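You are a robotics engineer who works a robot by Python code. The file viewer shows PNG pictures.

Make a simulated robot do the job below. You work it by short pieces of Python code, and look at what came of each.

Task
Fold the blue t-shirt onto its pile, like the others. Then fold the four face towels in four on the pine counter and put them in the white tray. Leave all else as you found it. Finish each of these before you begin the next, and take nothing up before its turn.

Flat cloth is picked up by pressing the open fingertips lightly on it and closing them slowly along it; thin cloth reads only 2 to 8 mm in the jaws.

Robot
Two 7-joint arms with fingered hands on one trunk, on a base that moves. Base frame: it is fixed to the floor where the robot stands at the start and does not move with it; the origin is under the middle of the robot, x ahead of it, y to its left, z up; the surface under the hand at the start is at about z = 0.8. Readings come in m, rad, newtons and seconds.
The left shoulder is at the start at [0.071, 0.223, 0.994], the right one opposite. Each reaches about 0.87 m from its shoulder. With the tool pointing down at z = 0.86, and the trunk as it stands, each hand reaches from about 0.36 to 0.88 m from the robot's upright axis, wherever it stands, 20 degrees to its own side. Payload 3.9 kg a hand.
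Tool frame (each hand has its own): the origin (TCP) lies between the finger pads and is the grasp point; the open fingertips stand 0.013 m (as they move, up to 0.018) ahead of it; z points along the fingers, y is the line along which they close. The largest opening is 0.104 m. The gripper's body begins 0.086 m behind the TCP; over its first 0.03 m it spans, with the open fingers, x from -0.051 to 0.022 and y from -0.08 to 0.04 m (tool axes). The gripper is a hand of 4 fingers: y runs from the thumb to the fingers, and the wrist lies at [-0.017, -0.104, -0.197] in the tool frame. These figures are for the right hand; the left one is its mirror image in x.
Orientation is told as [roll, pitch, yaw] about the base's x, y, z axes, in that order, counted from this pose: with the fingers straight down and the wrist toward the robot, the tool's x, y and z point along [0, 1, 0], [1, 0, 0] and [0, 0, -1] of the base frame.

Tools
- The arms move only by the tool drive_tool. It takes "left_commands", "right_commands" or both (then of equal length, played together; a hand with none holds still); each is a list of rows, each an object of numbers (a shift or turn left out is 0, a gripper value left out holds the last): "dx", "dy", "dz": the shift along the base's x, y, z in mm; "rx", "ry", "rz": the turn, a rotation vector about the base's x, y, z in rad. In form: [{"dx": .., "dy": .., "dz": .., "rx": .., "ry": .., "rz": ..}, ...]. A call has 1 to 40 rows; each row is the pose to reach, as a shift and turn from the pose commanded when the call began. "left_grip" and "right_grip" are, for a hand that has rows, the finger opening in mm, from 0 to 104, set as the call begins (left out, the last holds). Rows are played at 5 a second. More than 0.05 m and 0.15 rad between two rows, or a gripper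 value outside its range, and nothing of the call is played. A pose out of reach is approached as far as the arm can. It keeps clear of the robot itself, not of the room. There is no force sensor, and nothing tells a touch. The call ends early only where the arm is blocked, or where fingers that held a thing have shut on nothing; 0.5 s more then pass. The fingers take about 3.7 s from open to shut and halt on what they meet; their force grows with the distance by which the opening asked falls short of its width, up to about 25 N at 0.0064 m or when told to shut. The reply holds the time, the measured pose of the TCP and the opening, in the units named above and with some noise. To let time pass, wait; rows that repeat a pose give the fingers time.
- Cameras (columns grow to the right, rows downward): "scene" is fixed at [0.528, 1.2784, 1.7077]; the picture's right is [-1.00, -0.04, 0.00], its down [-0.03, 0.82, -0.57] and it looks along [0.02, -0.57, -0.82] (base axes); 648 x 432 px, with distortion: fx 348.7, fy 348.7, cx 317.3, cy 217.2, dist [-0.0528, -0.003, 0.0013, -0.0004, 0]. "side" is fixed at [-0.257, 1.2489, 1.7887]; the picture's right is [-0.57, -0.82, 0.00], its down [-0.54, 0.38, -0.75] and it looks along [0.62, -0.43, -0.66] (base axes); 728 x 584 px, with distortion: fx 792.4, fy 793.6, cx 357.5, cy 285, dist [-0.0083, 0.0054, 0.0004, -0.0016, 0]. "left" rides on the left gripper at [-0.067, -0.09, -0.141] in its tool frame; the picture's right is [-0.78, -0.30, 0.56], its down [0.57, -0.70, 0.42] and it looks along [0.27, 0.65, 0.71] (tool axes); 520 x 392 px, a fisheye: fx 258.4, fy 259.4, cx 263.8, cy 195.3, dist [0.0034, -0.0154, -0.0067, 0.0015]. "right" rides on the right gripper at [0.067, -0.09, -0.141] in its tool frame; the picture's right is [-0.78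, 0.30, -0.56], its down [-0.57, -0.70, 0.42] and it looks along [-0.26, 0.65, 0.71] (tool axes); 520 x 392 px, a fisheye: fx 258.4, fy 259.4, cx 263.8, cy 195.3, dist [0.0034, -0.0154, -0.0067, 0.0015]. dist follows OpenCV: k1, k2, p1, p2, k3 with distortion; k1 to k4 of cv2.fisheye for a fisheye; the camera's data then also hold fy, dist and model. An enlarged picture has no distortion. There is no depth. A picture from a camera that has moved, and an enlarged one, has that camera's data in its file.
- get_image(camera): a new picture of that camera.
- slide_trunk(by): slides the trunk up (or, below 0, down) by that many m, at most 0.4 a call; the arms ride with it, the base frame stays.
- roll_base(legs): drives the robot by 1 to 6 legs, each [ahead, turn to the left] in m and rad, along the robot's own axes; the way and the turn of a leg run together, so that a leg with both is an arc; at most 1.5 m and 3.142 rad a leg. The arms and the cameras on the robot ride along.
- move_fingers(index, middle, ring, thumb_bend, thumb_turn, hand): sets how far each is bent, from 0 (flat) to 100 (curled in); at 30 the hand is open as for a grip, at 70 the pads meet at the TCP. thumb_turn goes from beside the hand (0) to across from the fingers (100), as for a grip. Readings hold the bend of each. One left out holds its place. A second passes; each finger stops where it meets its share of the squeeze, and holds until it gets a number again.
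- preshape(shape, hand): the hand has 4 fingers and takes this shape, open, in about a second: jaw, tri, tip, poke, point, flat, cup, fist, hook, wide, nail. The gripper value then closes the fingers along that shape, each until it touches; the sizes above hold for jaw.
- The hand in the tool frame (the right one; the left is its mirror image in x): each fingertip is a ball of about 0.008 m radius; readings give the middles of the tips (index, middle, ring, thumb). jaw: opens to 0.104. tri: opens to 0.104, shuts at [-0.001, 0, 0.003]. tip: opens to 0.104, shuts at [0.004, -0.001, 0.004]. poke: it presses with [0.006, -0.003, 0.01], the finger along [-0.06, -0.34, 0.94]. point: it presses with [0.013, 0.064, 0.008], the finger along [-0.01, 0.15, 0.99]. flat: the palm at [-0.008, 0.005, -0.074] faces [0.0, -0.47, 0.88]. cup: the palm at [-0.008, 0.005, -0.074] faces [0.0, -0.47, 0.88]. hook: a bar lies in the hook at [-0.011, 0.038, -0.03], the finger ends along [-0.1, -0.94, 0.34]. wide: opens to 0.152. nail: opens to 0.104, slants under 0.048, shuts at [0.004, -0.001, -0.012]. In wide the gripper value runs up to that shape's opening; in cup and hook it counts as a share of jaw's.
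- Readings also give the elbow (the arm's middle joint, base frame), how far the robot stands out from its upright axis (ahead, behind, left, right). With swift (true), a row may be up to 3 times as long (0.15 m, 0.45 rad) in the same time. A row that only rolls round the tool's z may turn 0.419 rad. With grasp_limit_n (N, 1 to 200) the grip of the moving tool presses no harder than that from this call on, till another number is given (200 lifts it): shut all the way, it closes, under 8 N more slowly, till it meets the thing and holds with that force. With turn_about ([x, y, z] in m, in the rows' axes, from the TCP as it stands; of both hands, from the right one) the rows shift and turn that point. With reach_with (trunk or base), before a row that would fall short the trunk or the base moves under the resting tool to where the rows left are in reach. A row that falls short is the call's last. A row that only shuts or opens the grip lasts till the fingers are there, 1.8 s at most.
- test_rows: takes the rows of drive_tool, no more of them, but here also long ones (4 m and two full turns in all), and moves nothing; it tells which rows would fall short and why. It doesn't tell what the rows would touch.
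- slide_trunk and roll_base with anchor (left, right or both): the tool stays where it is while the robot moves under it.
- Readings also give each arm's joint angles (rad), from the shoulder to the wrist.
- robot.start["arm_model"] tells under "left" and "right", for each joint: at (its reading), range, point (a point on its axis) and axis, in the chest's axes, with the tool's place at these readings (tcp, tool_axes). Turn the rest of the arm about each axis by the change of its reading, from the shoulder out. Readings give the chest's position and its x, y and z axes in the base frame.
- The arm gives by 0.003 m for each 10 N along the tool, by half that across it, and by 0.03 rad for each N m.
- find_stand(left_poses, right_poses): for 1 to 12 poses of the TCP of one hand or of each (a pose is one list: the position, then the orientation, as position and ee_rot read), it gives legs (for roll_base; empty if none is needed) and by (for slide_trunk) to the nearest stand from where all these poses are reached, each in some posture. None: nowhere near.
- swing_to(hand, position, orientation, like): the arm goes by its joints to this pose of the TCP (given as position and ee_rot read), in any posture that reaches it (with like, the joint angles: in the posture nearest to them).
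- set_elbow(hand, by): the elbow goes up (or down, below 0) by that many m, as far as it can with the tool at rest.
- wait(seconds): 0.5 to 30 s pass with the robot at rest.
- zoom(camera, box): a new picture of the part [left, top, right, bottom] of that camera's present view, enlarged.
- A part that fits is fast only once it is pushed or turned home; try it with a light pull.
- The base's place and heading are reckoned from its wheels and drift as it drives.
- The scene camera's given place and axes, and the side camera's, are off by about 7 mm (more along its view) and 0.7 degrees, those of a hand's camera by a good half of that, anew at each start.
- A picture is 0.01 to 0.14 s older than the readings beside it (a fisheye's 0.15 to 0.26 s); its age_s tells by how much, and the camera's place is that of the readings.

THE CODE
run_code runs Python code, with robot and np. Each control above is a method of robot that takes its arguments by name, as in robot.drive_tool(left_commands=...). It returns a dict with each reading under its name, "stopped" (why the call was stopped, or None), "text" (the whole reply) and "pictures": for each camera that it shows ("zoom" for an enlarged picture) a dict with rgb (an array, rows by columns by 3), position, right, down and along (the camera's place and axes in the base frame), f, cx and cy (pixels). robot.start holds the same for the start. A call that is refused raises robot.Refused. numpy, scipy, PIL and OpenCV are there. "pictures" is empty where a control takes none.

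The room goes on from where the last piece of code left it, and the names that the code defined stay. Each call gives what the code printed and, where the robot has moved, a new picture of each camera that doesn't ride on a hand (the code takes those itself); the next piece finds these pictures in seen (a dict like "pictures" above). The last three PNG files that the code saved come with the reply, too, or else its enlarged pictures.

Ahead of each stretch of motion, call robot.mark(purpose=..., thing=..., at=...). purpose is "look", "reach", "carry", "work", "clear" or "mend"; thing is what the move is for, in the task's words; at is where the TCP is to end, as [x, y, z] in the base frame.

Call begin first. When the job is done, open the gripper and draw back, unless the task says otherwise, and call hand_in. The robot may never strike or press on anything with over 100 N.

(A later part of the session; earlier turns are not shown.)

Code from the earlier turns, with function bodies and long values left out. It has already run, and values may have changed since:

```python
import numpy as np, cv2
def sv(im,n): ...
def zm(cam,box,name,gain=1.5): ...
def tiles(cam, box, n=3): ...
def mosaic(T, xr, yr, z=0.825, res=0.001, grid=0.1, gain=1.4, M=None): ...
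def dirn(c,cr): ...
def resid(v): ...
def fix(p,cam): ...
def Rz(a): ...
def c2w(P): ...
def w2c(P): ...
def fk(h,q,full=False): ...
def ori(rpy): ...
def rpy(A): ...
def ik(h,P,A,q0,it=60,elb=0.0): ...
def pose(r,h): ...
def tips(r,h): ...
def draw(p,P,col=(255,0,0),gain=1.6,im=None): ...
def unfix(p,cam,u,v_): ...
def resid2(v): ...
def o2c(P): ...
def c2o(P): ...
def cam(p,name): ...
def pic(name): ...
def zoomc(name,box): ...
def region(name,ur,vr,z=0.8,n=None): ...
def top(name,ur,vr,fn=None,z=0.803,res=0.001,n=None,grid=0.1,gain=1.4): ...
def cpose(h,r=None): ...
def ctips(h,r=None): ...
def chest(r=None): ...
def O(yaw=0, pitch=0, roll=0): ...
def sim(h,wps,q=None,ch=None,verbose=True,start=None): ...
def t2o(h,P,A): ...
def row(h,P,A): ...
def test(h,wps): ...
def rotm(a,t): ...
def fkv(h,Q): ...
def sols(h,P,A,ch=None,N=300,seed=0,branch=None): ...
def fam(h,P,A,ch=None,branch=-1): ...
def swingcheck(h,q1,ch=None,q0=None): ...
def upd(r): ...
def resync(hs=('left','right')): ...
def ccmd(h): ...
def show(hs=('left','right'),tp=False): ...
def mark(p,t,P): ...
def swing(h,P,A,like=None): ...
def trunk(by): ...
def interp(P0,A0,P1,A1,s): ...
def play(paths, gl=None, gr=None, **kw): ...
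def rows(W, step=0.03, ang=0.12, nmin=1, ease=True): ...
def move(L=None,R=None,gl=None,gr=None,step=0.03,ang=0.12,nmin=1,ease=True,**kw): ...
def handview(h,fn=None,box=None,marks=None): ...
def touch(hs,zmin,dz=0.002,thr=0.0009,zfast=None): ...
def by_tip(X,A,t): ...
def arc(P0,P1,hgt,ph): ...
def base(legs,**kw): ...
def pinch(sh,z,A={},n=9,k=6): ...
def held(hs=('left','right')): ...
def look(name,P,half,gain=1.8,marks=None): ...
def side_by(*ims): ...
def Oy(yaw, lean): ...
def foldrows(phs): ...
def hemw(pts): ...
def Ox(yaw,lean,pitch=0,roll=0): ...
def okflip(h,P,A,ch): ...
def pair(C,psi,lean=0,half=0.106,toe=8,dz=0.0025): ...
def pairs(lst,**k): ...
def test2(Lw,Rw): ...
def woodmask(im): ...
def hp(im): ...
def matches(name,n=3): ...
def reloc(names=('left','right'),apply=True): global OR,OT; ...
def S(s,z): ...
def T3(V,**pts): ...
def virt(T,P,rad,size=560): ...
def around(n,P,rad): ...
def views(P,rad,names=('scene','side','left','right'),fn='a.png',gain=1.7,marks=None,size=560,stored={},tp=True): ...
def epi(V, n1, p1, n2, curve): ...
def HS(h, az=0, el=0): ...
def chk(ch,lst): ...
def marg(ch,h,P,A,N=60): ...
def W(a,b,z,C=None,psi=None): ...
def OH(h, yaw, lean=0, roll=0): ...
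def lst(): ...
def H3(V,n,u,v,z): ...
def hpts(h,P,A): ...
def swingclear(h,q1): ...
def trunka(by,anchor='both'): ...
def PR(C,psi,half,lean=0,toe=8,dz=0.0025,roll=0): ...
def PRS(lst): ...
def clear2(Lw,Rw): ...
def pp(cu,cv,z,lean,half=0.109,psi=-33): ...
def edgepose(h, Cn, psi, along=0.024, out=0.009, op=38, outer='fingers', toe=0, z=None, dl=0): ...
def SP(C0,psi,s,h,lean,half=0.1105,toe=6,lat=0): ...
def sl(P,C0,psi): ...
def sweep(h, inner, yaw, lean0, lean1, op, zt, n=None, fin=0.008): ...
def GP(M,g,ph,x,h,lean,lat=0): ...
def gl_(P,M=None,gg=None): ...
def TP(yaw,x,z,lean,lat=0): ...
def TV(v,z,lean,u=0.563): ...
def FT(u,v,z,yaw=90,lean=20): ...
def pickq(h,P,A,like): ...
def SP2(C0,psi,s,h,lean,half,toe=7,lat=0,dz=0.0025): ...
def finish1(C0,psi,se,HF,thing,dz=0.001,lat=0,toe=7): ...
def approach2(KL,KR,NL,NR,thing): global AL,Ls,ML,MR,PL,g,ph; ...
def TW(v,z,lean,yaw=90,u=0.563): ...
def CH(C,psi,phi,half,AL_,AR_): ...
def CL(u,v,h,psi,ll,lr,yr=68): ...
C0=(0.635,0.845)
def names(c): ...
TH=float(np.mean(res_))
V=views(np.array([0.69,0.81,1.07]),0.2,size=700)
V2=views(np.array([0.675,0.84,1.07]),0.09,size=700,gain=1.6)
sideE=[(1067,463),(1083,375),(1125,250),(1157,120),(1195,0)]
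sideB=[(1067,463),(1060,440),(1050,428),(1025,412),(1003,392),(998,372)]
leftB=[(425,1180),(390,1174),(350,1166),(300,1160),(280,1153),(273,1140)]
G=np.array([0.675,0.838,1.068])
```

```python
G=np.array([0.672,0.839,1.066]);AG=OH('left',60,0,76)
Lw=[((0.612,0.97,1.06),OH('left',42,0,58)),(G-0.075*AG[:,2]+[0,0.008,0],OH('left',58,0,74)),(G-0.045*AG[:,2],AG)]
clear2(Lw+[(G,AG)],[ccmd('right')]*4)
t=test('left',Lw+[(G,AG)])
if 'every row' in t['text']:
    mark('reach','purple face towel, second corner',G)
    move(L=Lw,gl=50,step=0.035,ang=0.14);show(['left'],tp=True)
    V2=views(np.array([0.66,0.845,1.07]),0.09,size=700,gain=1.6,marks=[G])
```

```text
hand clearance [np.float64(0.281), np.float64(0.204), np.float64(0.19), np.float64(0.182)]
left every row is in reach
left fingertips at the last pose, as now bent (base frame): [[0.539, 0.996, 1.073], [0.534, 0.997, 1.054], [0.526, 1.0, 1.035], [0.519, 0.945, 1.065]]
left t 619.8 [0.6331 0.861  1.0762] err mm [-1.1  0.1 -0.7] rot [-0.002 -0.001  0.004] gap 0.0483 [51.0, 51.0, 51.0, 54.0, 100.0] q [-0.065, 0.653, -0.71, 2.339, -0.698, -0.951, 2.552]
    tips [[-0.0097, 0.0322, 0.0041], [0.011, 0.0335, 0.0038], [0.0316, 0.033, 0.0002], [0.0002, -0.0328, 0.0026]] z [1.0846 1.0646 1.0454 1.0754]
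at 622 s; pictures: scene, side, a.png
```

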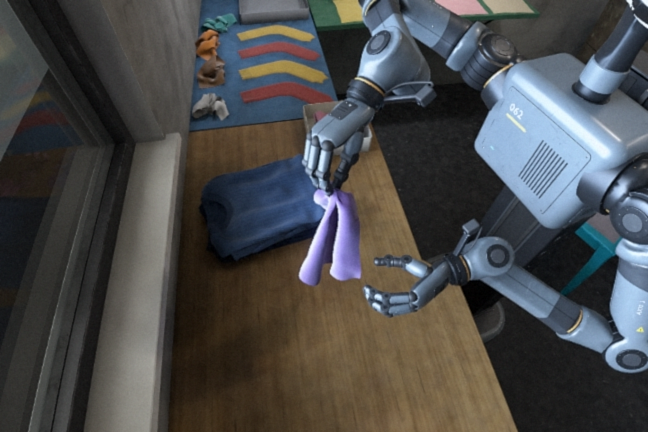

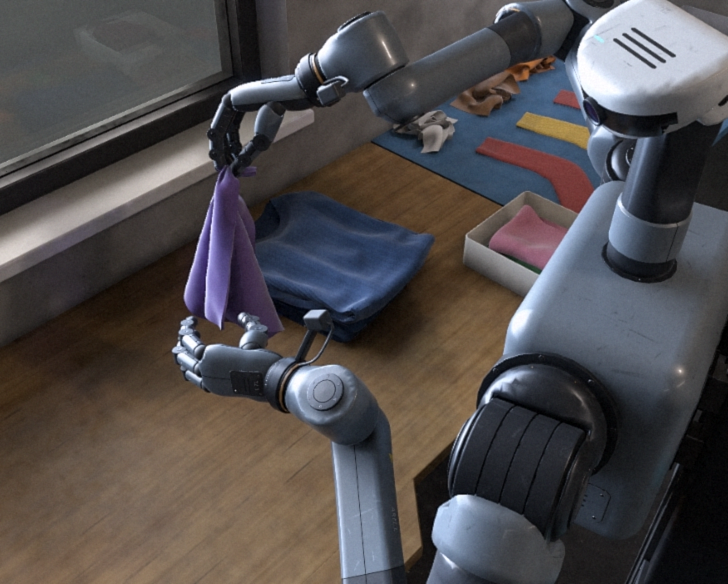

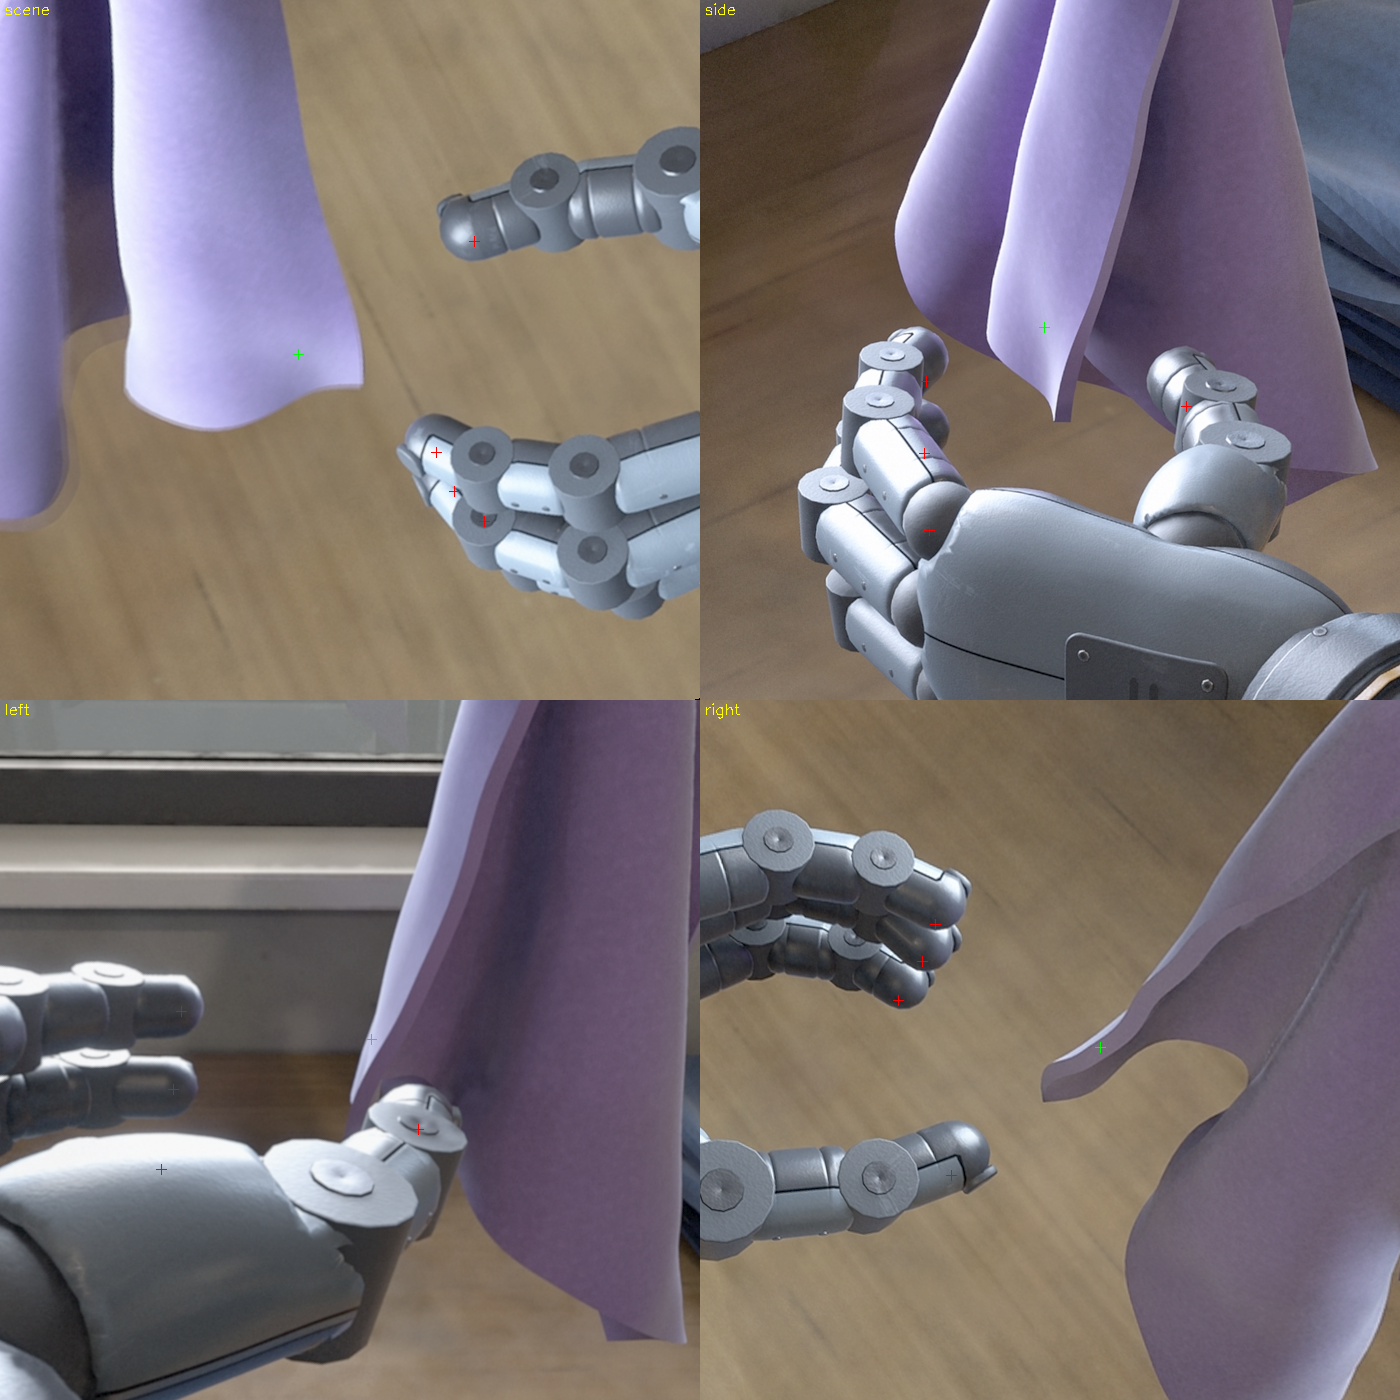

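```python
th=T3(V2,scene=(470,230),side=(1175,376));ix=T3(V2,scene=(433,443),side=(919,355))
t=ctips('left');print(th-t[3],ix-t[0])
Pb=T3(V2,scene=(363,386),side=(1060,422))
off=((th-t[3])+(ix-t[0]))/2
for X in [Pb,(0.6566,0.8417,1.0779)]:print('in tool',np.round(AG.T@(np.array(X)-G-off),4))
```

```text
[0.6211 0.833  1.0852] res mm [0.3 0.3]
[0.656  0.8866 1.0928] res mm [0.2 0.2]
[0.0022 0.0017 0.0098] [0.0014 0.0008 0.0082]
[0.6564 0.8449 1.0467] res mm [0.7 0.7]
in tool [ 0.0317 -0.0047 -0.0101]
in tool [ 0.0009 -0.0074 -0.0159]
at 622 s; pictures: none, as the robot has not moved
```

```python
G=np.array([0.672,0.8375,1.060])
move(L=[(G,AG)],step=0.014)
play({'left':[(G,AG)]*2},gl=0);held(['left'])
V2=views(np.array([0.67,0.84,1.07]),0.09,size=700,gain=1.6)
```

```text
left gap 0.0 thumb to index, middle mm [17.2 17.6] [70.0, 70.0, 72.0, 70.0, 100.0] (empty 12.7, 15.0)
at 626 s; pictures: scene, side, a.png
```

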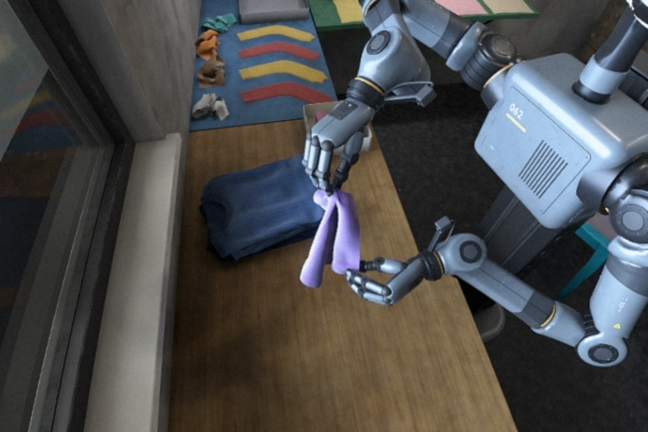

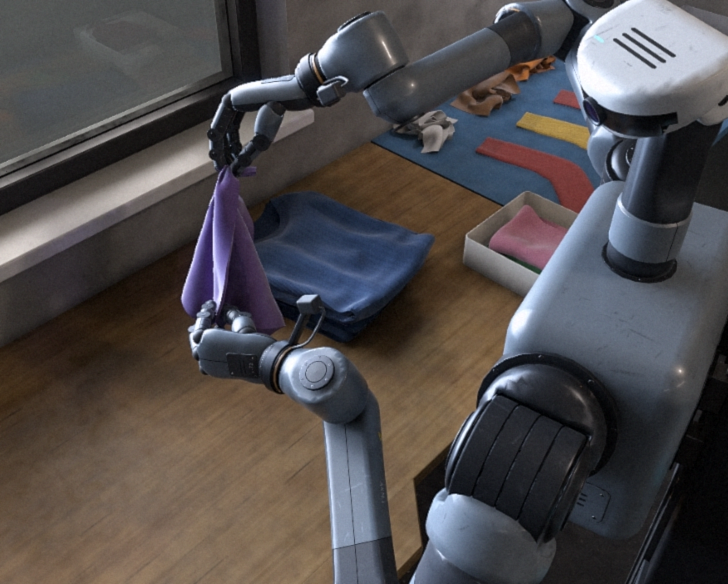

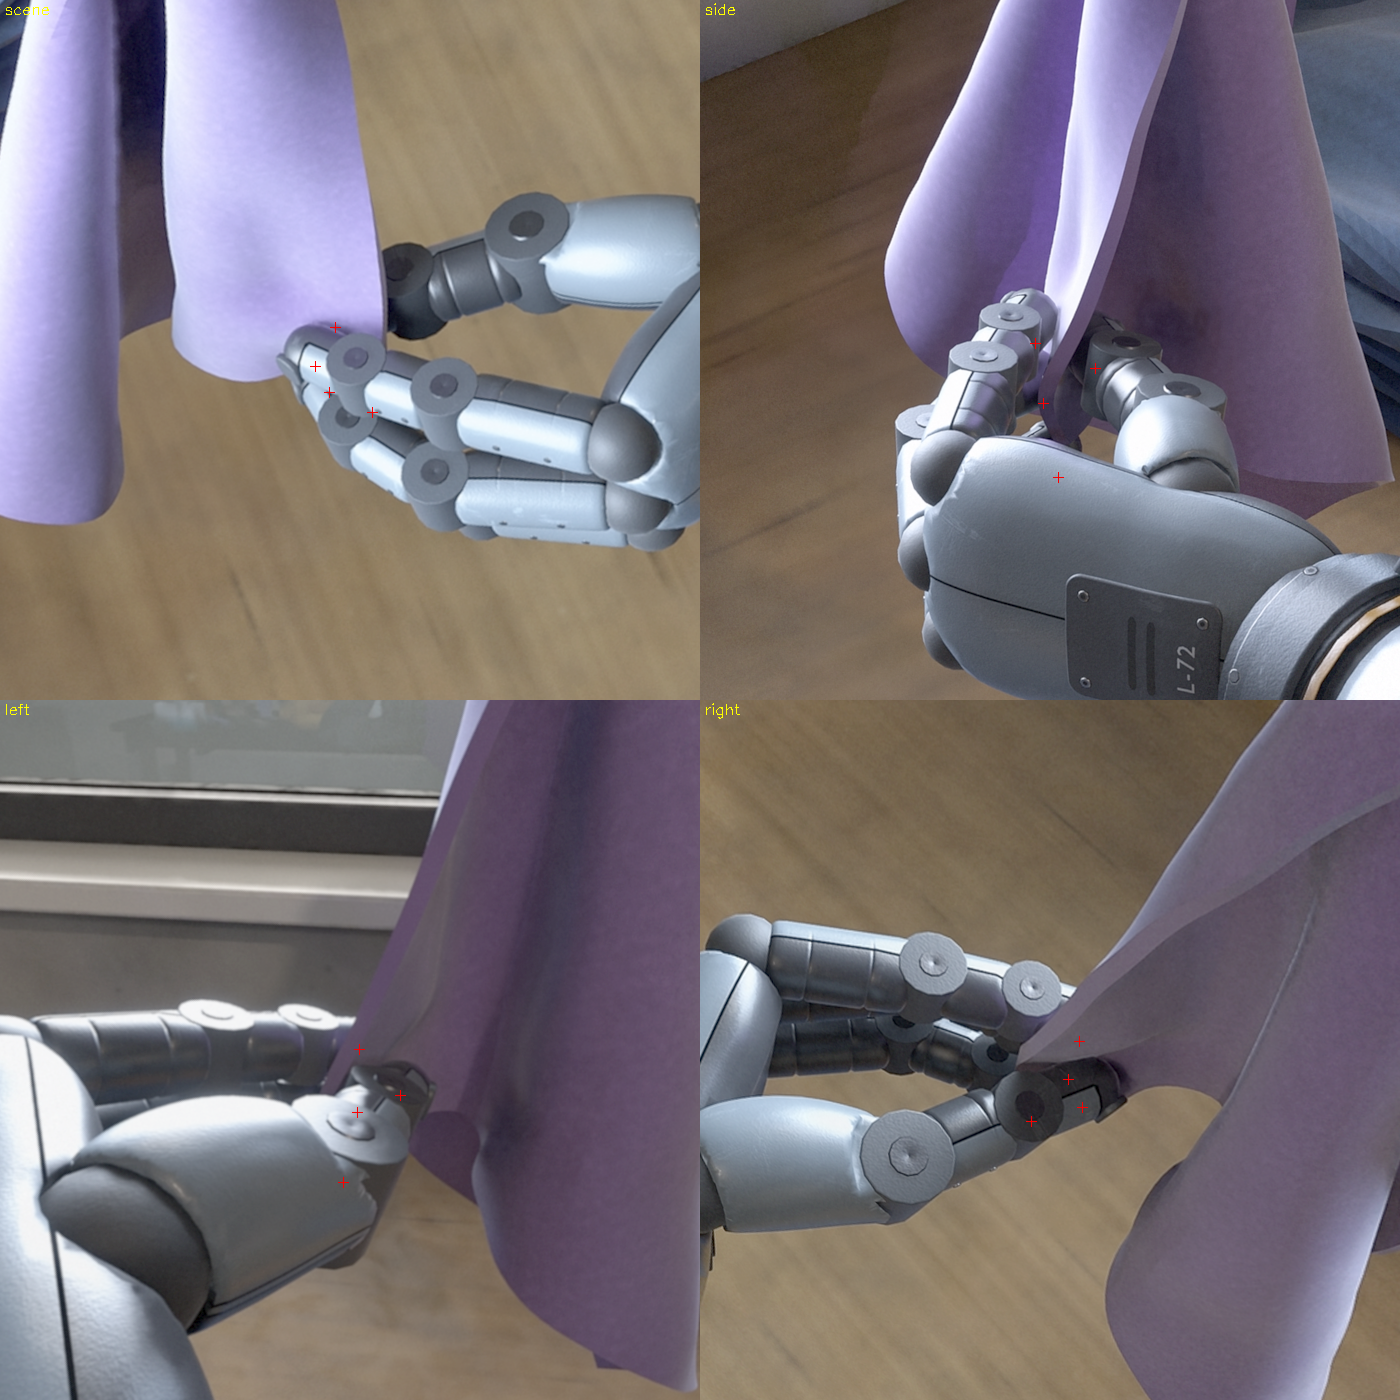

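```python
o=[CH((0.676,0.815,1.147),12,45,0.098,OH('left',45,0,52),OH('right',22,-10,14)),
   CH((0.656,0.835,1.122),12,68,0.099,OH('left',25,0,25),OH('right',20,-5,8)),
   CH((0.637,0.85,1.09),12,91,0.100,OH('left',5,0,2),OH('right',19,0,2))]
Lw=[a for a,b in o];Rw=[b for a,b in o];clear2(Lw,Rw)
if test2(Lw,Rw):
    mark('work','purple face towel',Lw[-1][0]);move(Lw,Rw,step=0.025,ang=0.12);show();held()
    V=views(np.array([0.637,0.85,0.98]),0.2,size=700)
```

```text
hand clearance [np.float64(0.175), np.float64(0.144), np.float64(0.099)]
every row is in reach
left t 630.3 [0.6143 0.948  1.0911] err mm [-1.9  0.2 -0.6] rot [-0.003 -0.002  0.003] gap 0.0 [70.0, 70.0, 72.0, 70.0, 100.0] q [0.66, 1.377, -0.579, 2.417, 1.005, -1.307, 1.065]
right t 630.3 [0.6576 0.7526 1.0886] err mm [-0.1  0.4  0.3] rot [ 0.004 -0.004  0.002] gap 0.0023 [63.0, 66.0, 70.0, 70.0, 100.0] q [1.546, 1.105, -1.447, 2.328, 0.976, -1.279, 1.597]
left gap 0.0 thumb to index, middle mm [18.  18.5] [70.0, 70.0, 72.0, 70.0, 100.0] (empty 12.7, 15.0)
right gap 0.0023 thumb to index, middle mm [18.9 18.6] [63.0, 66.0, 70.0, 70.0, 100.0] (empty 12.7, 15.0)
at 632 s; pictures: scene, side, a.png
```

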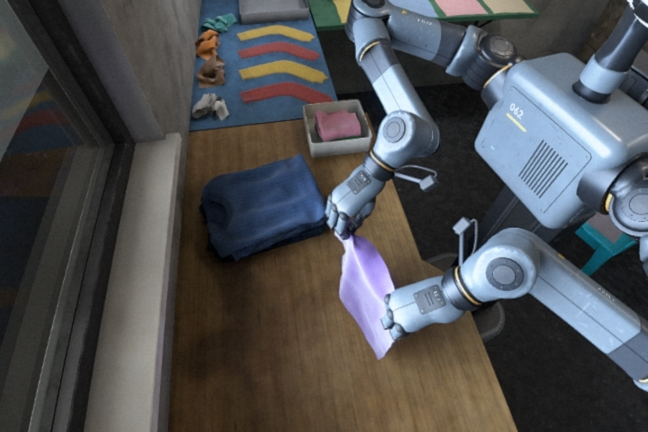

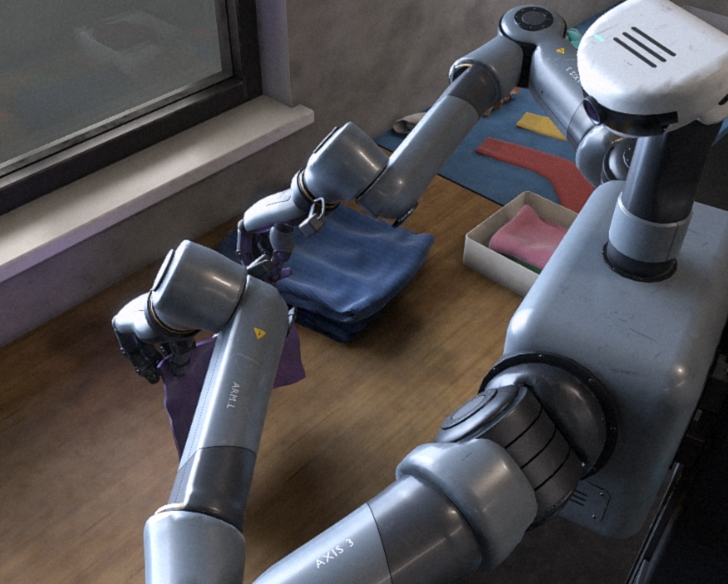

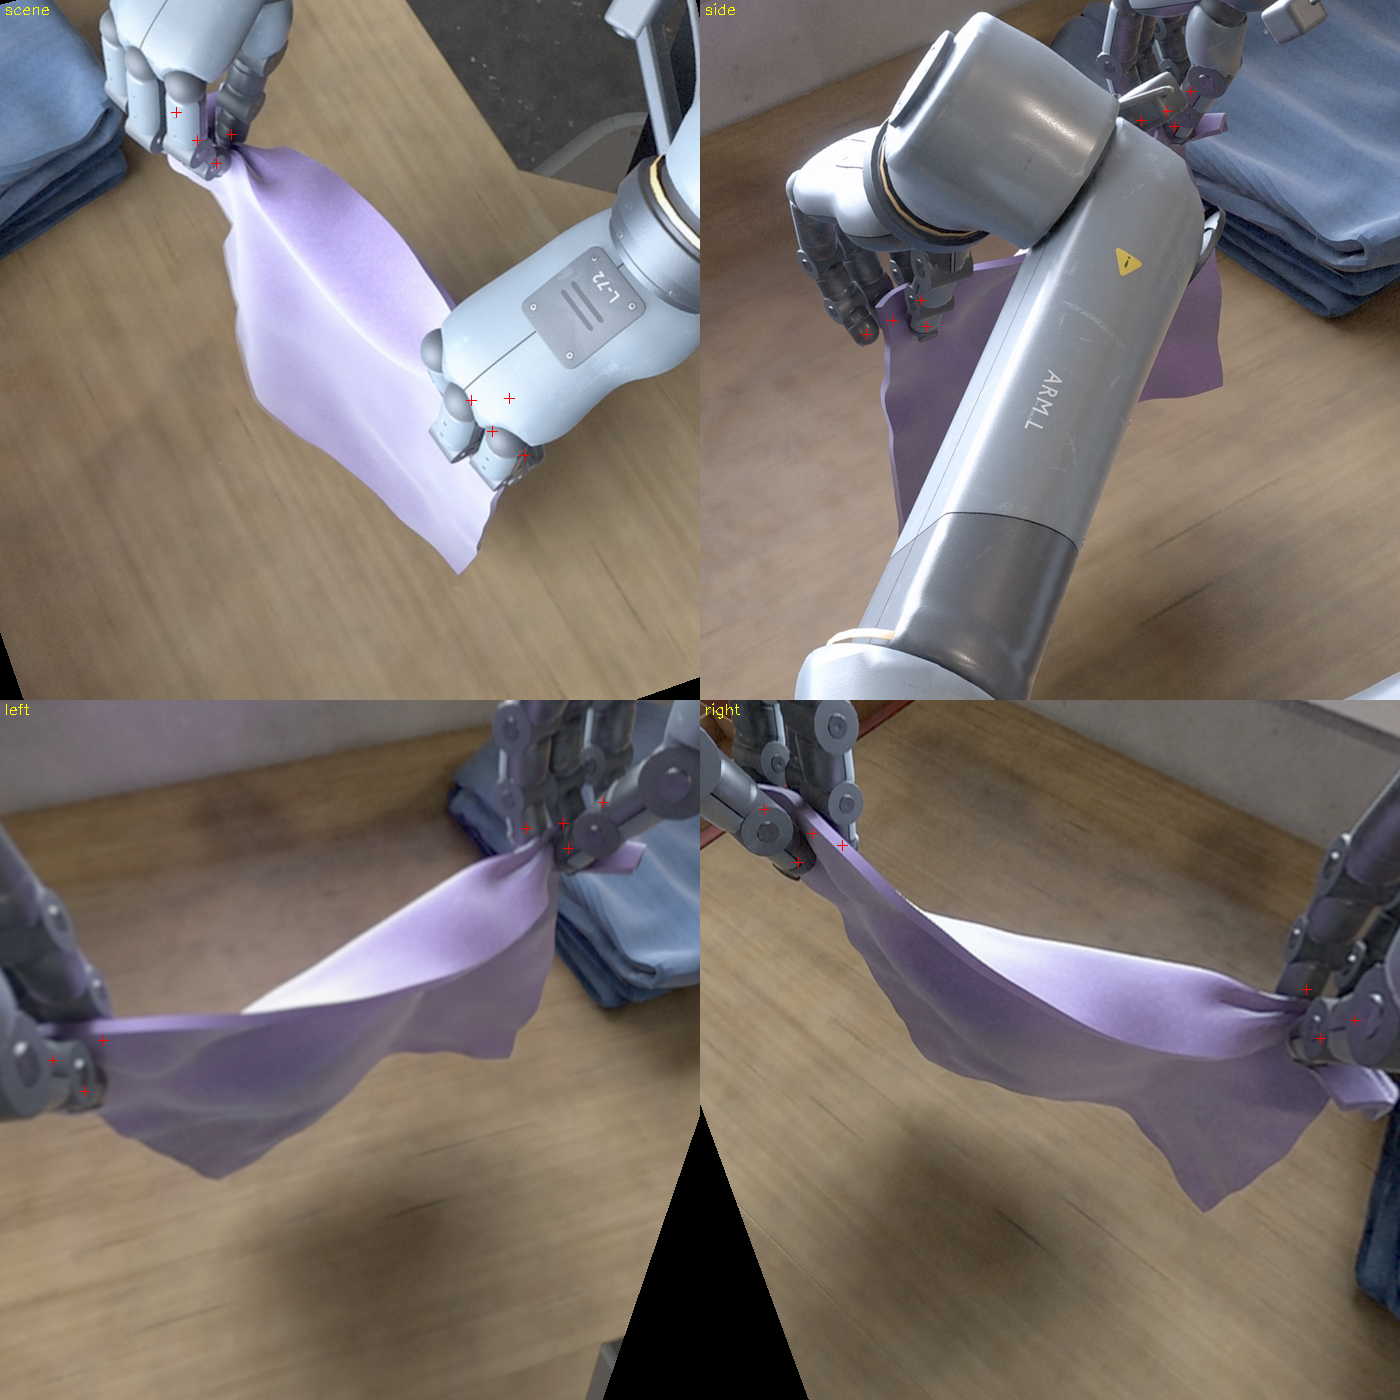

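```python
BL=T3(V,scene=(460,574),left=(220,1178));T3(V,scene=(460,574),left=(220,1178),right=(935,1058))
BR=T3(V,side=(1222,385),left=(510,1058),right=(1205,1212))
T3(V,side=(1226,124),left=(643,852),right=(1385,1115))
print(np.linalg.norm(BL-BR))
V2=views(cpose('right')[0],0.07,size=700,gain=1.8)
```

```text
[0.6168 0.9651 0.8299] res mm [0.5 0.5]
[0.6175 0.9656 0.8348] res mm [0.6 2.3 1.9]
[0.6445 0.7107 0.8575] res mm [0.8 1.5 1.9]
[0.6443 0.7265 1.0865] res mm [1.8 1.9 0.1]
0.2572992310800383
at 632 s; pictures: a.png
```

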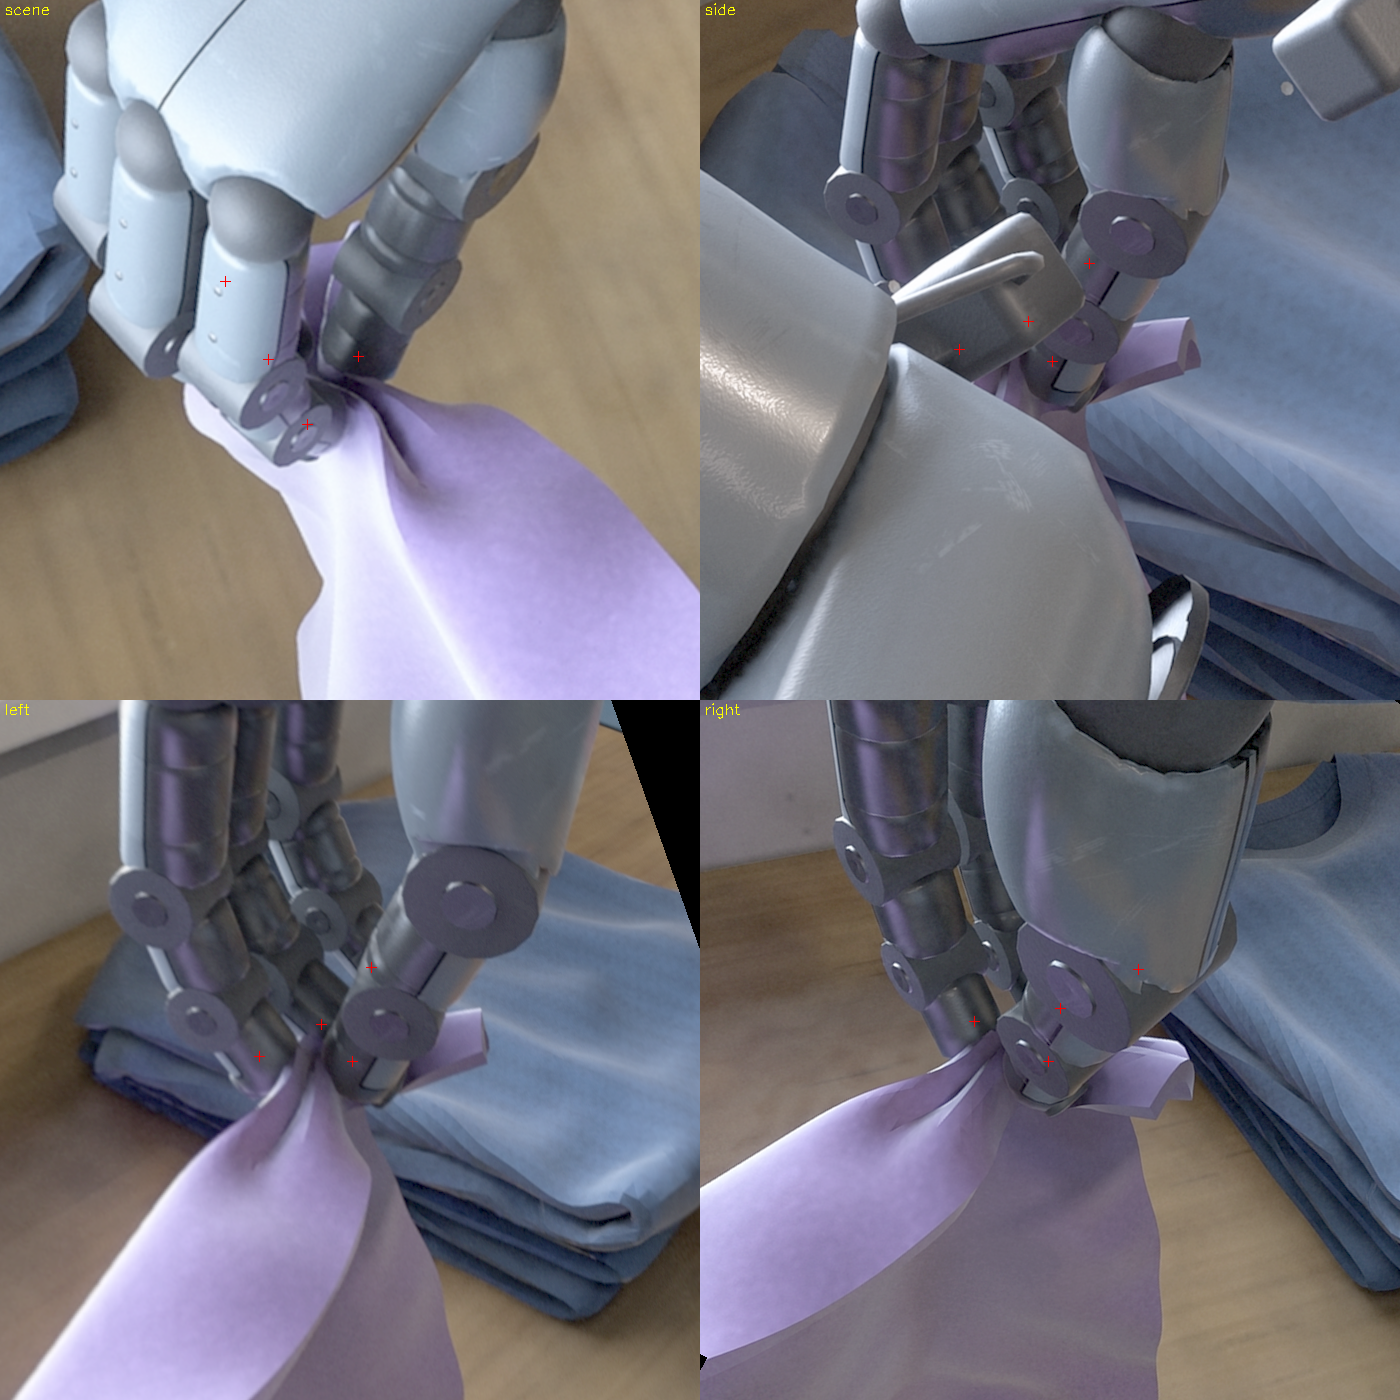

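```python
f12=np.array([np.cos(TH),np.sin(TH),0]);l12=np.array([-np.sin(TH),np.cos(TH),0]);Zu=np.array([0,0,1.])
def LAY(s,h,el,lean,hr=None):
    t=f12*np.cos(np.radians(el))+Zu*np.sin(np.radians(el))
    Pl=np.array([C0[0],C0[1],0.801])+s*f12+0.108*l12+h*Zu
    Pr=Pl-0.199*l12-0.027*t
    if hr is not None:Pr[2]=0.801+hr
    return (Pl,OH('left',5,lean,0)),(Pr,OH('right',19,lean,0))
print(C0)
o=[LAY(-0.045,0.274,90,-9),LAY(-0.06,0.262,90,-12),LAY(-0.036,0.247,82,-8),LAY(0.004,0.218,70,-2),LAY(0.074,0.155,50,4),LAY(0.144,0.097,30,6),LAY(0.19,0.06,12,6)]
Lw=[a for a,b in o];Rw=[b for a,b in o];clear2(Lw,Rw);test2(Lw,Rw)
```

```text
(0.635, 0.845)
hand clearance [np.float64(0.097), np.float64(0.098), np.float64(0.096), np.float64(0.093), np.float64(0.09), np.float64(0.088), np.float64(0.088)]
left hand would fall short: row 2 (row 2: the arm would meet the robot's body; short by 0.016 m and 0.035 rad; another posture of the arm reaches the last pose; with reach_with the robot looks for a place from which the rows are in reach)
at 632 s; pictures: scene, side
```

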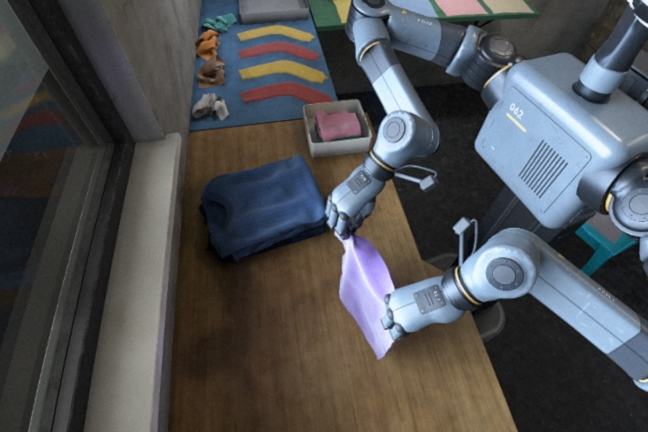

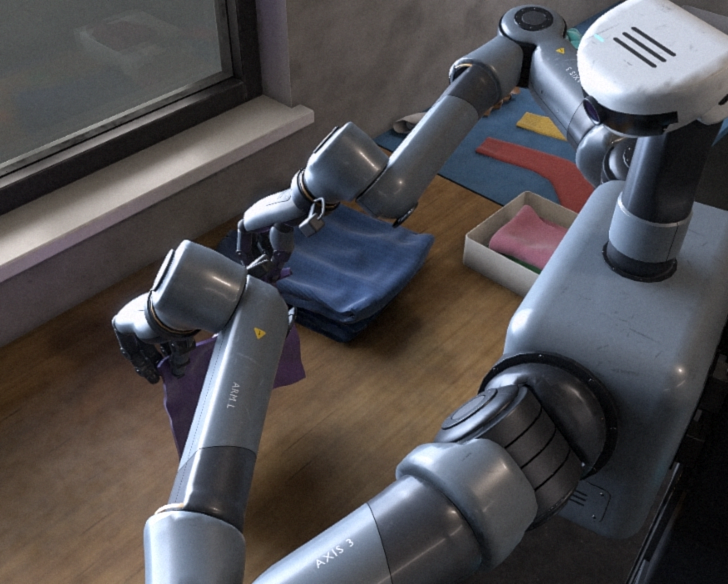

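```python
for s0,ln in [(-0.035,0),(-0.025,0),(-0.015,0)]:
    o=[LAY(s0+0.008,0.274,90,ln),LAY(s0,0.262,90,ln),LAY(s0+0.02,0.247,82,ln+1),LAY(s0+0.054,0.22,70,3),LAY(s0+0.12,0.158,50,5),LAY(s0+0.185,0.099,30,6),LAY(s0+0.228,0.06,12,6)]
    Lw=[a for a,b in o];Rw=[b for a,b in o];print(s0)
    if test2(Lw,Rw):break
```

```text
-0.035
every row is in reach
at 632 s; pictures: scene, side
```

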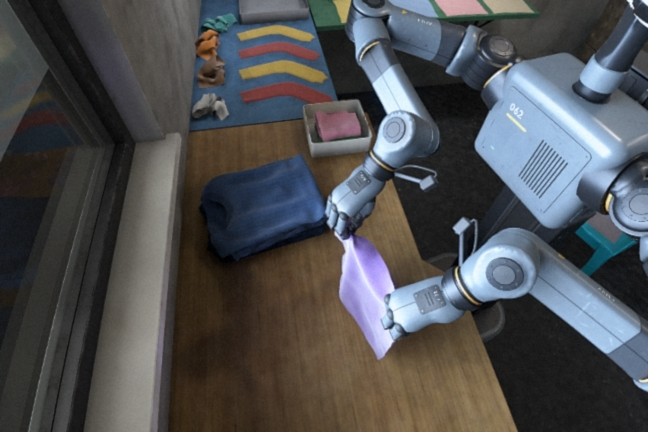

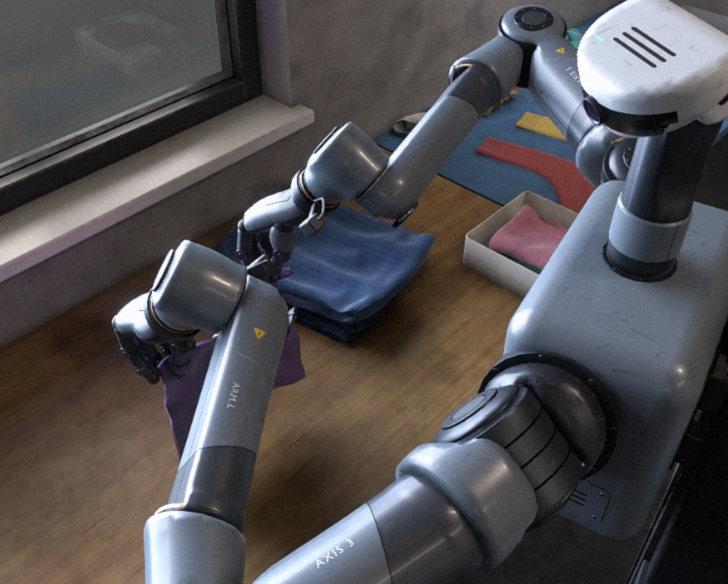

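```python
s0=-0.033
o=[LAY(s0+0.008,0.274,90,0),LAY(s0,0.262,90,0),LAY(s0+0.02,0.247,82,1),LAY(s0+0.054,0.22,70,3),LAY(s0+0.12,0.158,50,5),LAY(s0+0.185,0.099,30,6),LAY(s0+0.228,0.062,12,6),LAY(s0+0.26,0.036,0,6,hr=0.038)]
Lw=[a for a,b in o];Rw=[b for a,b in o]
if test2(Lw,Rw):
    mark('work','purple face towel',Lw[-1][0]);move(Lw,Rw,step=0.022,ang=0.1);show();held()
    V=views(np.array([0.74,0.865,0.81]),0.22,size=700)
```

```text
every row is in reach
left t 636.3 [0.8329 0.9977 0.8361] err mm [-1.7 -0.1 -0.9] rot [-0.002 -0.004 -0.004] gap 0.0 [70.0, 70.0, 72.0, 70.0, 100.0] q [0.904, 0.52, -0.929, 0.99, 0.789, -0.892, 0.508]
right t 636.3 [0.8497 0.798  0.8398] err mm [0.2 0.5 0.8] rot [ 0.002 -0.001 -0.002] gap 0.0023 [64.0, 66.0, 70.0, 70.0, 100.0] q [1.29, 0.424, -1.669, 1.073, 1.002, -0.768, 1.162]
left gap 0.0 thumb to index, middle mm [18.  18.5] [70.0, 70.0, 72.0, 70.0, 100.0] (empty 12.7, 15.0)
right gap 0.0023 thumb to index, middle mm [18.9 18.6] [64.0, 66.0, 70.0, 70.0, 100.0] (empty 12.7, 15.0)
at 637 s; pictures: scene, side, a.png
```

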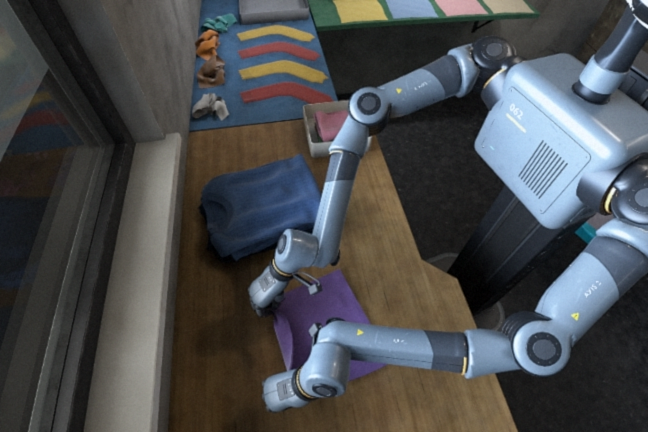

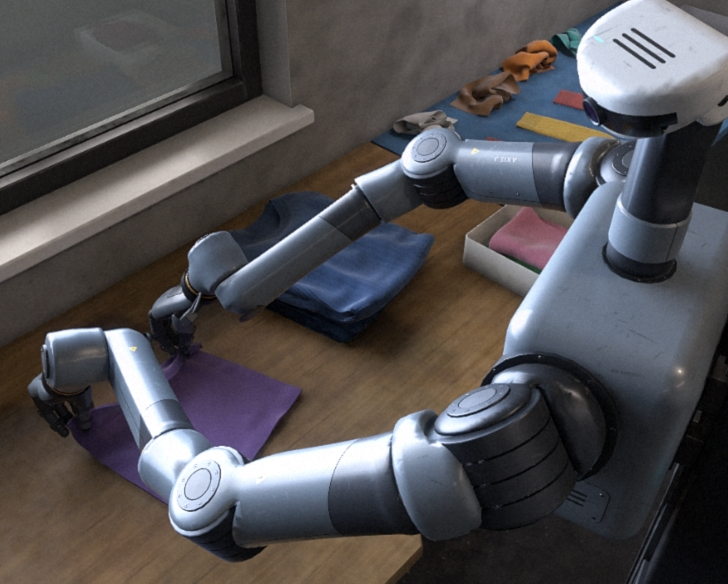

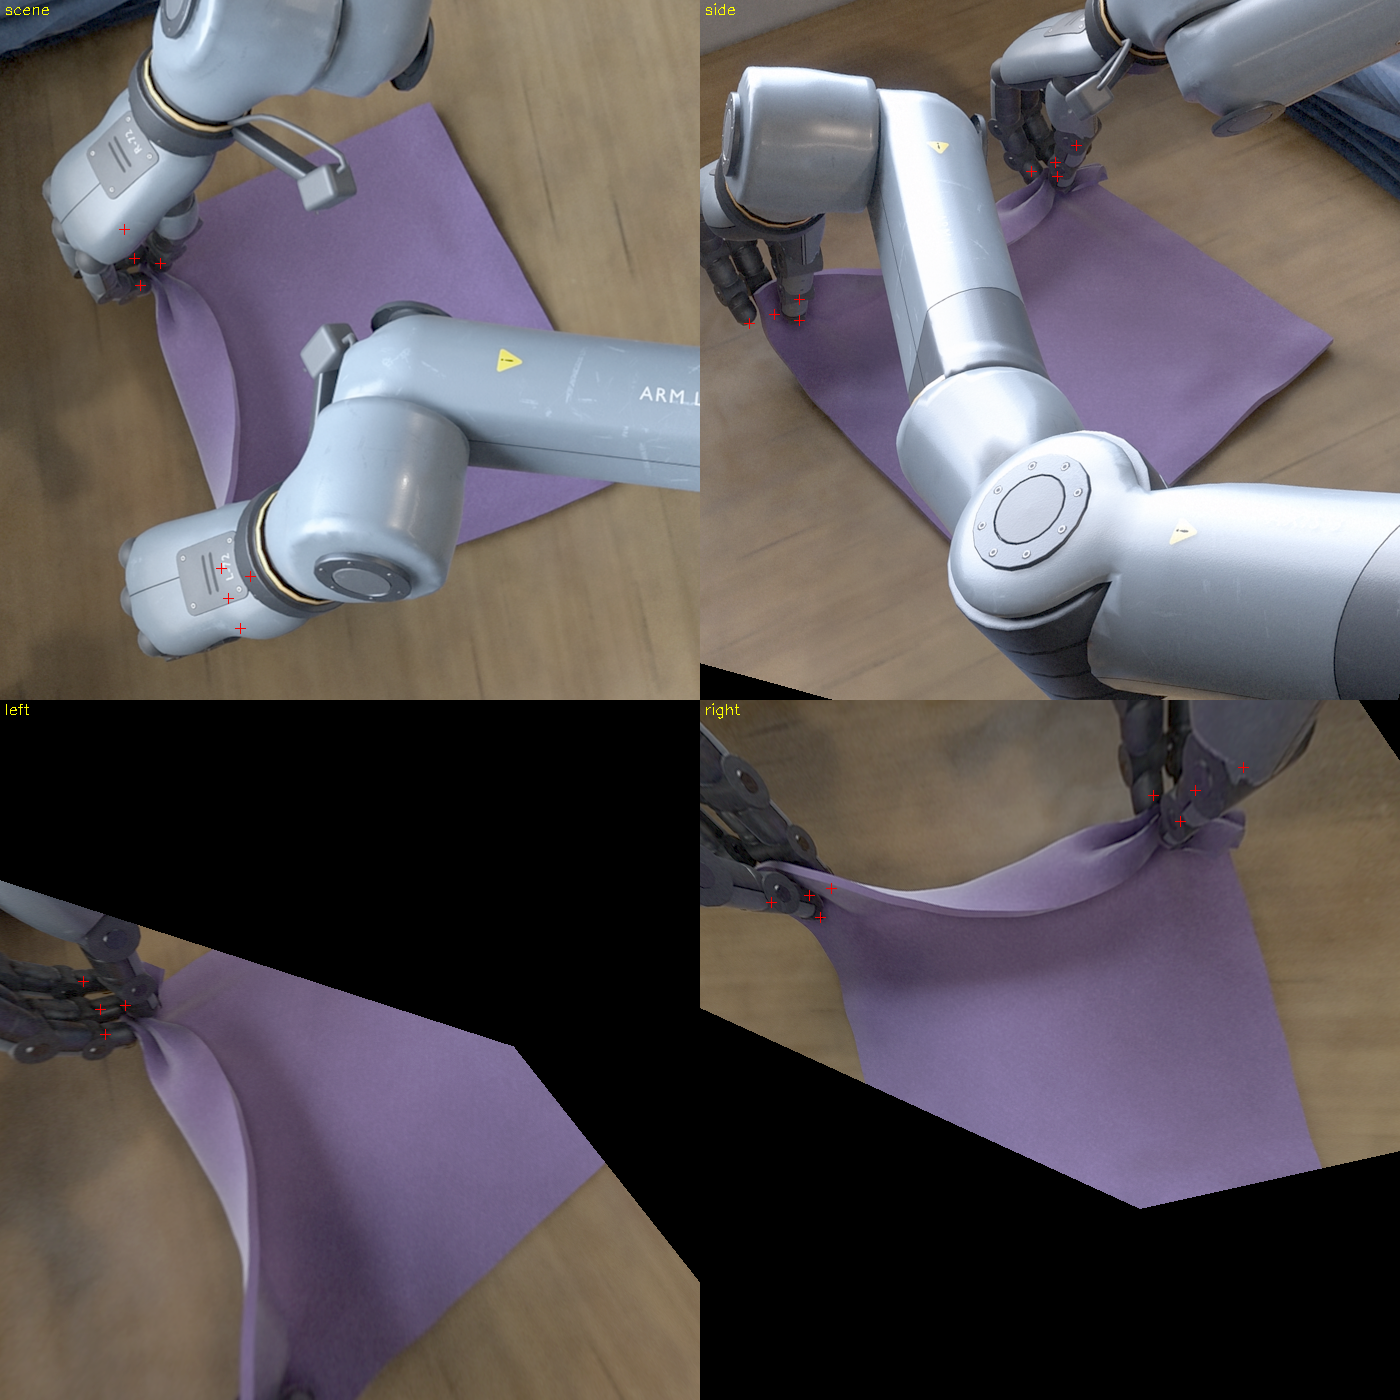

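```python
P,A=ccmd('right')
Rw=[(P+a*f12+b*Zu+c*l12,OH('right',yw,ln,0)) for a,b,c,yw,ln in [(0.001,-0.001,0,19,6),(0.003,-0.002,0,19,6),(0.007,-0.002,0,19,6),(0.012,-0.001,0,19,6),(0.018,0.002,-0.001,18,6),(0.026,0.01,-0.004,17,5),(0.032,0.024,-0.008,15,4),(0.032,0.038,-0.012,13,3.5)]]
mark('clear','purple face towel',Rw[-1][0]);play({'right':Rw},gr=40);show(['right'])
V=views(np.array([0.84,0.84,0.81]),0.14,size=700,gain=2.0)
```

```text
right t 638.5 [0.8832 0.7927 0.8769] err mm [-0.2  0.2 -0.1] rot [ 0.001 -0.004  0.004] gap 0.0391 [54.0, 54.0, 55.0, 55.0, 100.0] q [1.349, 0.422, -1.667, 1.023, 1.026, -0.805, 1.215]
at 639 s; pictures: scene, side, a.png
```

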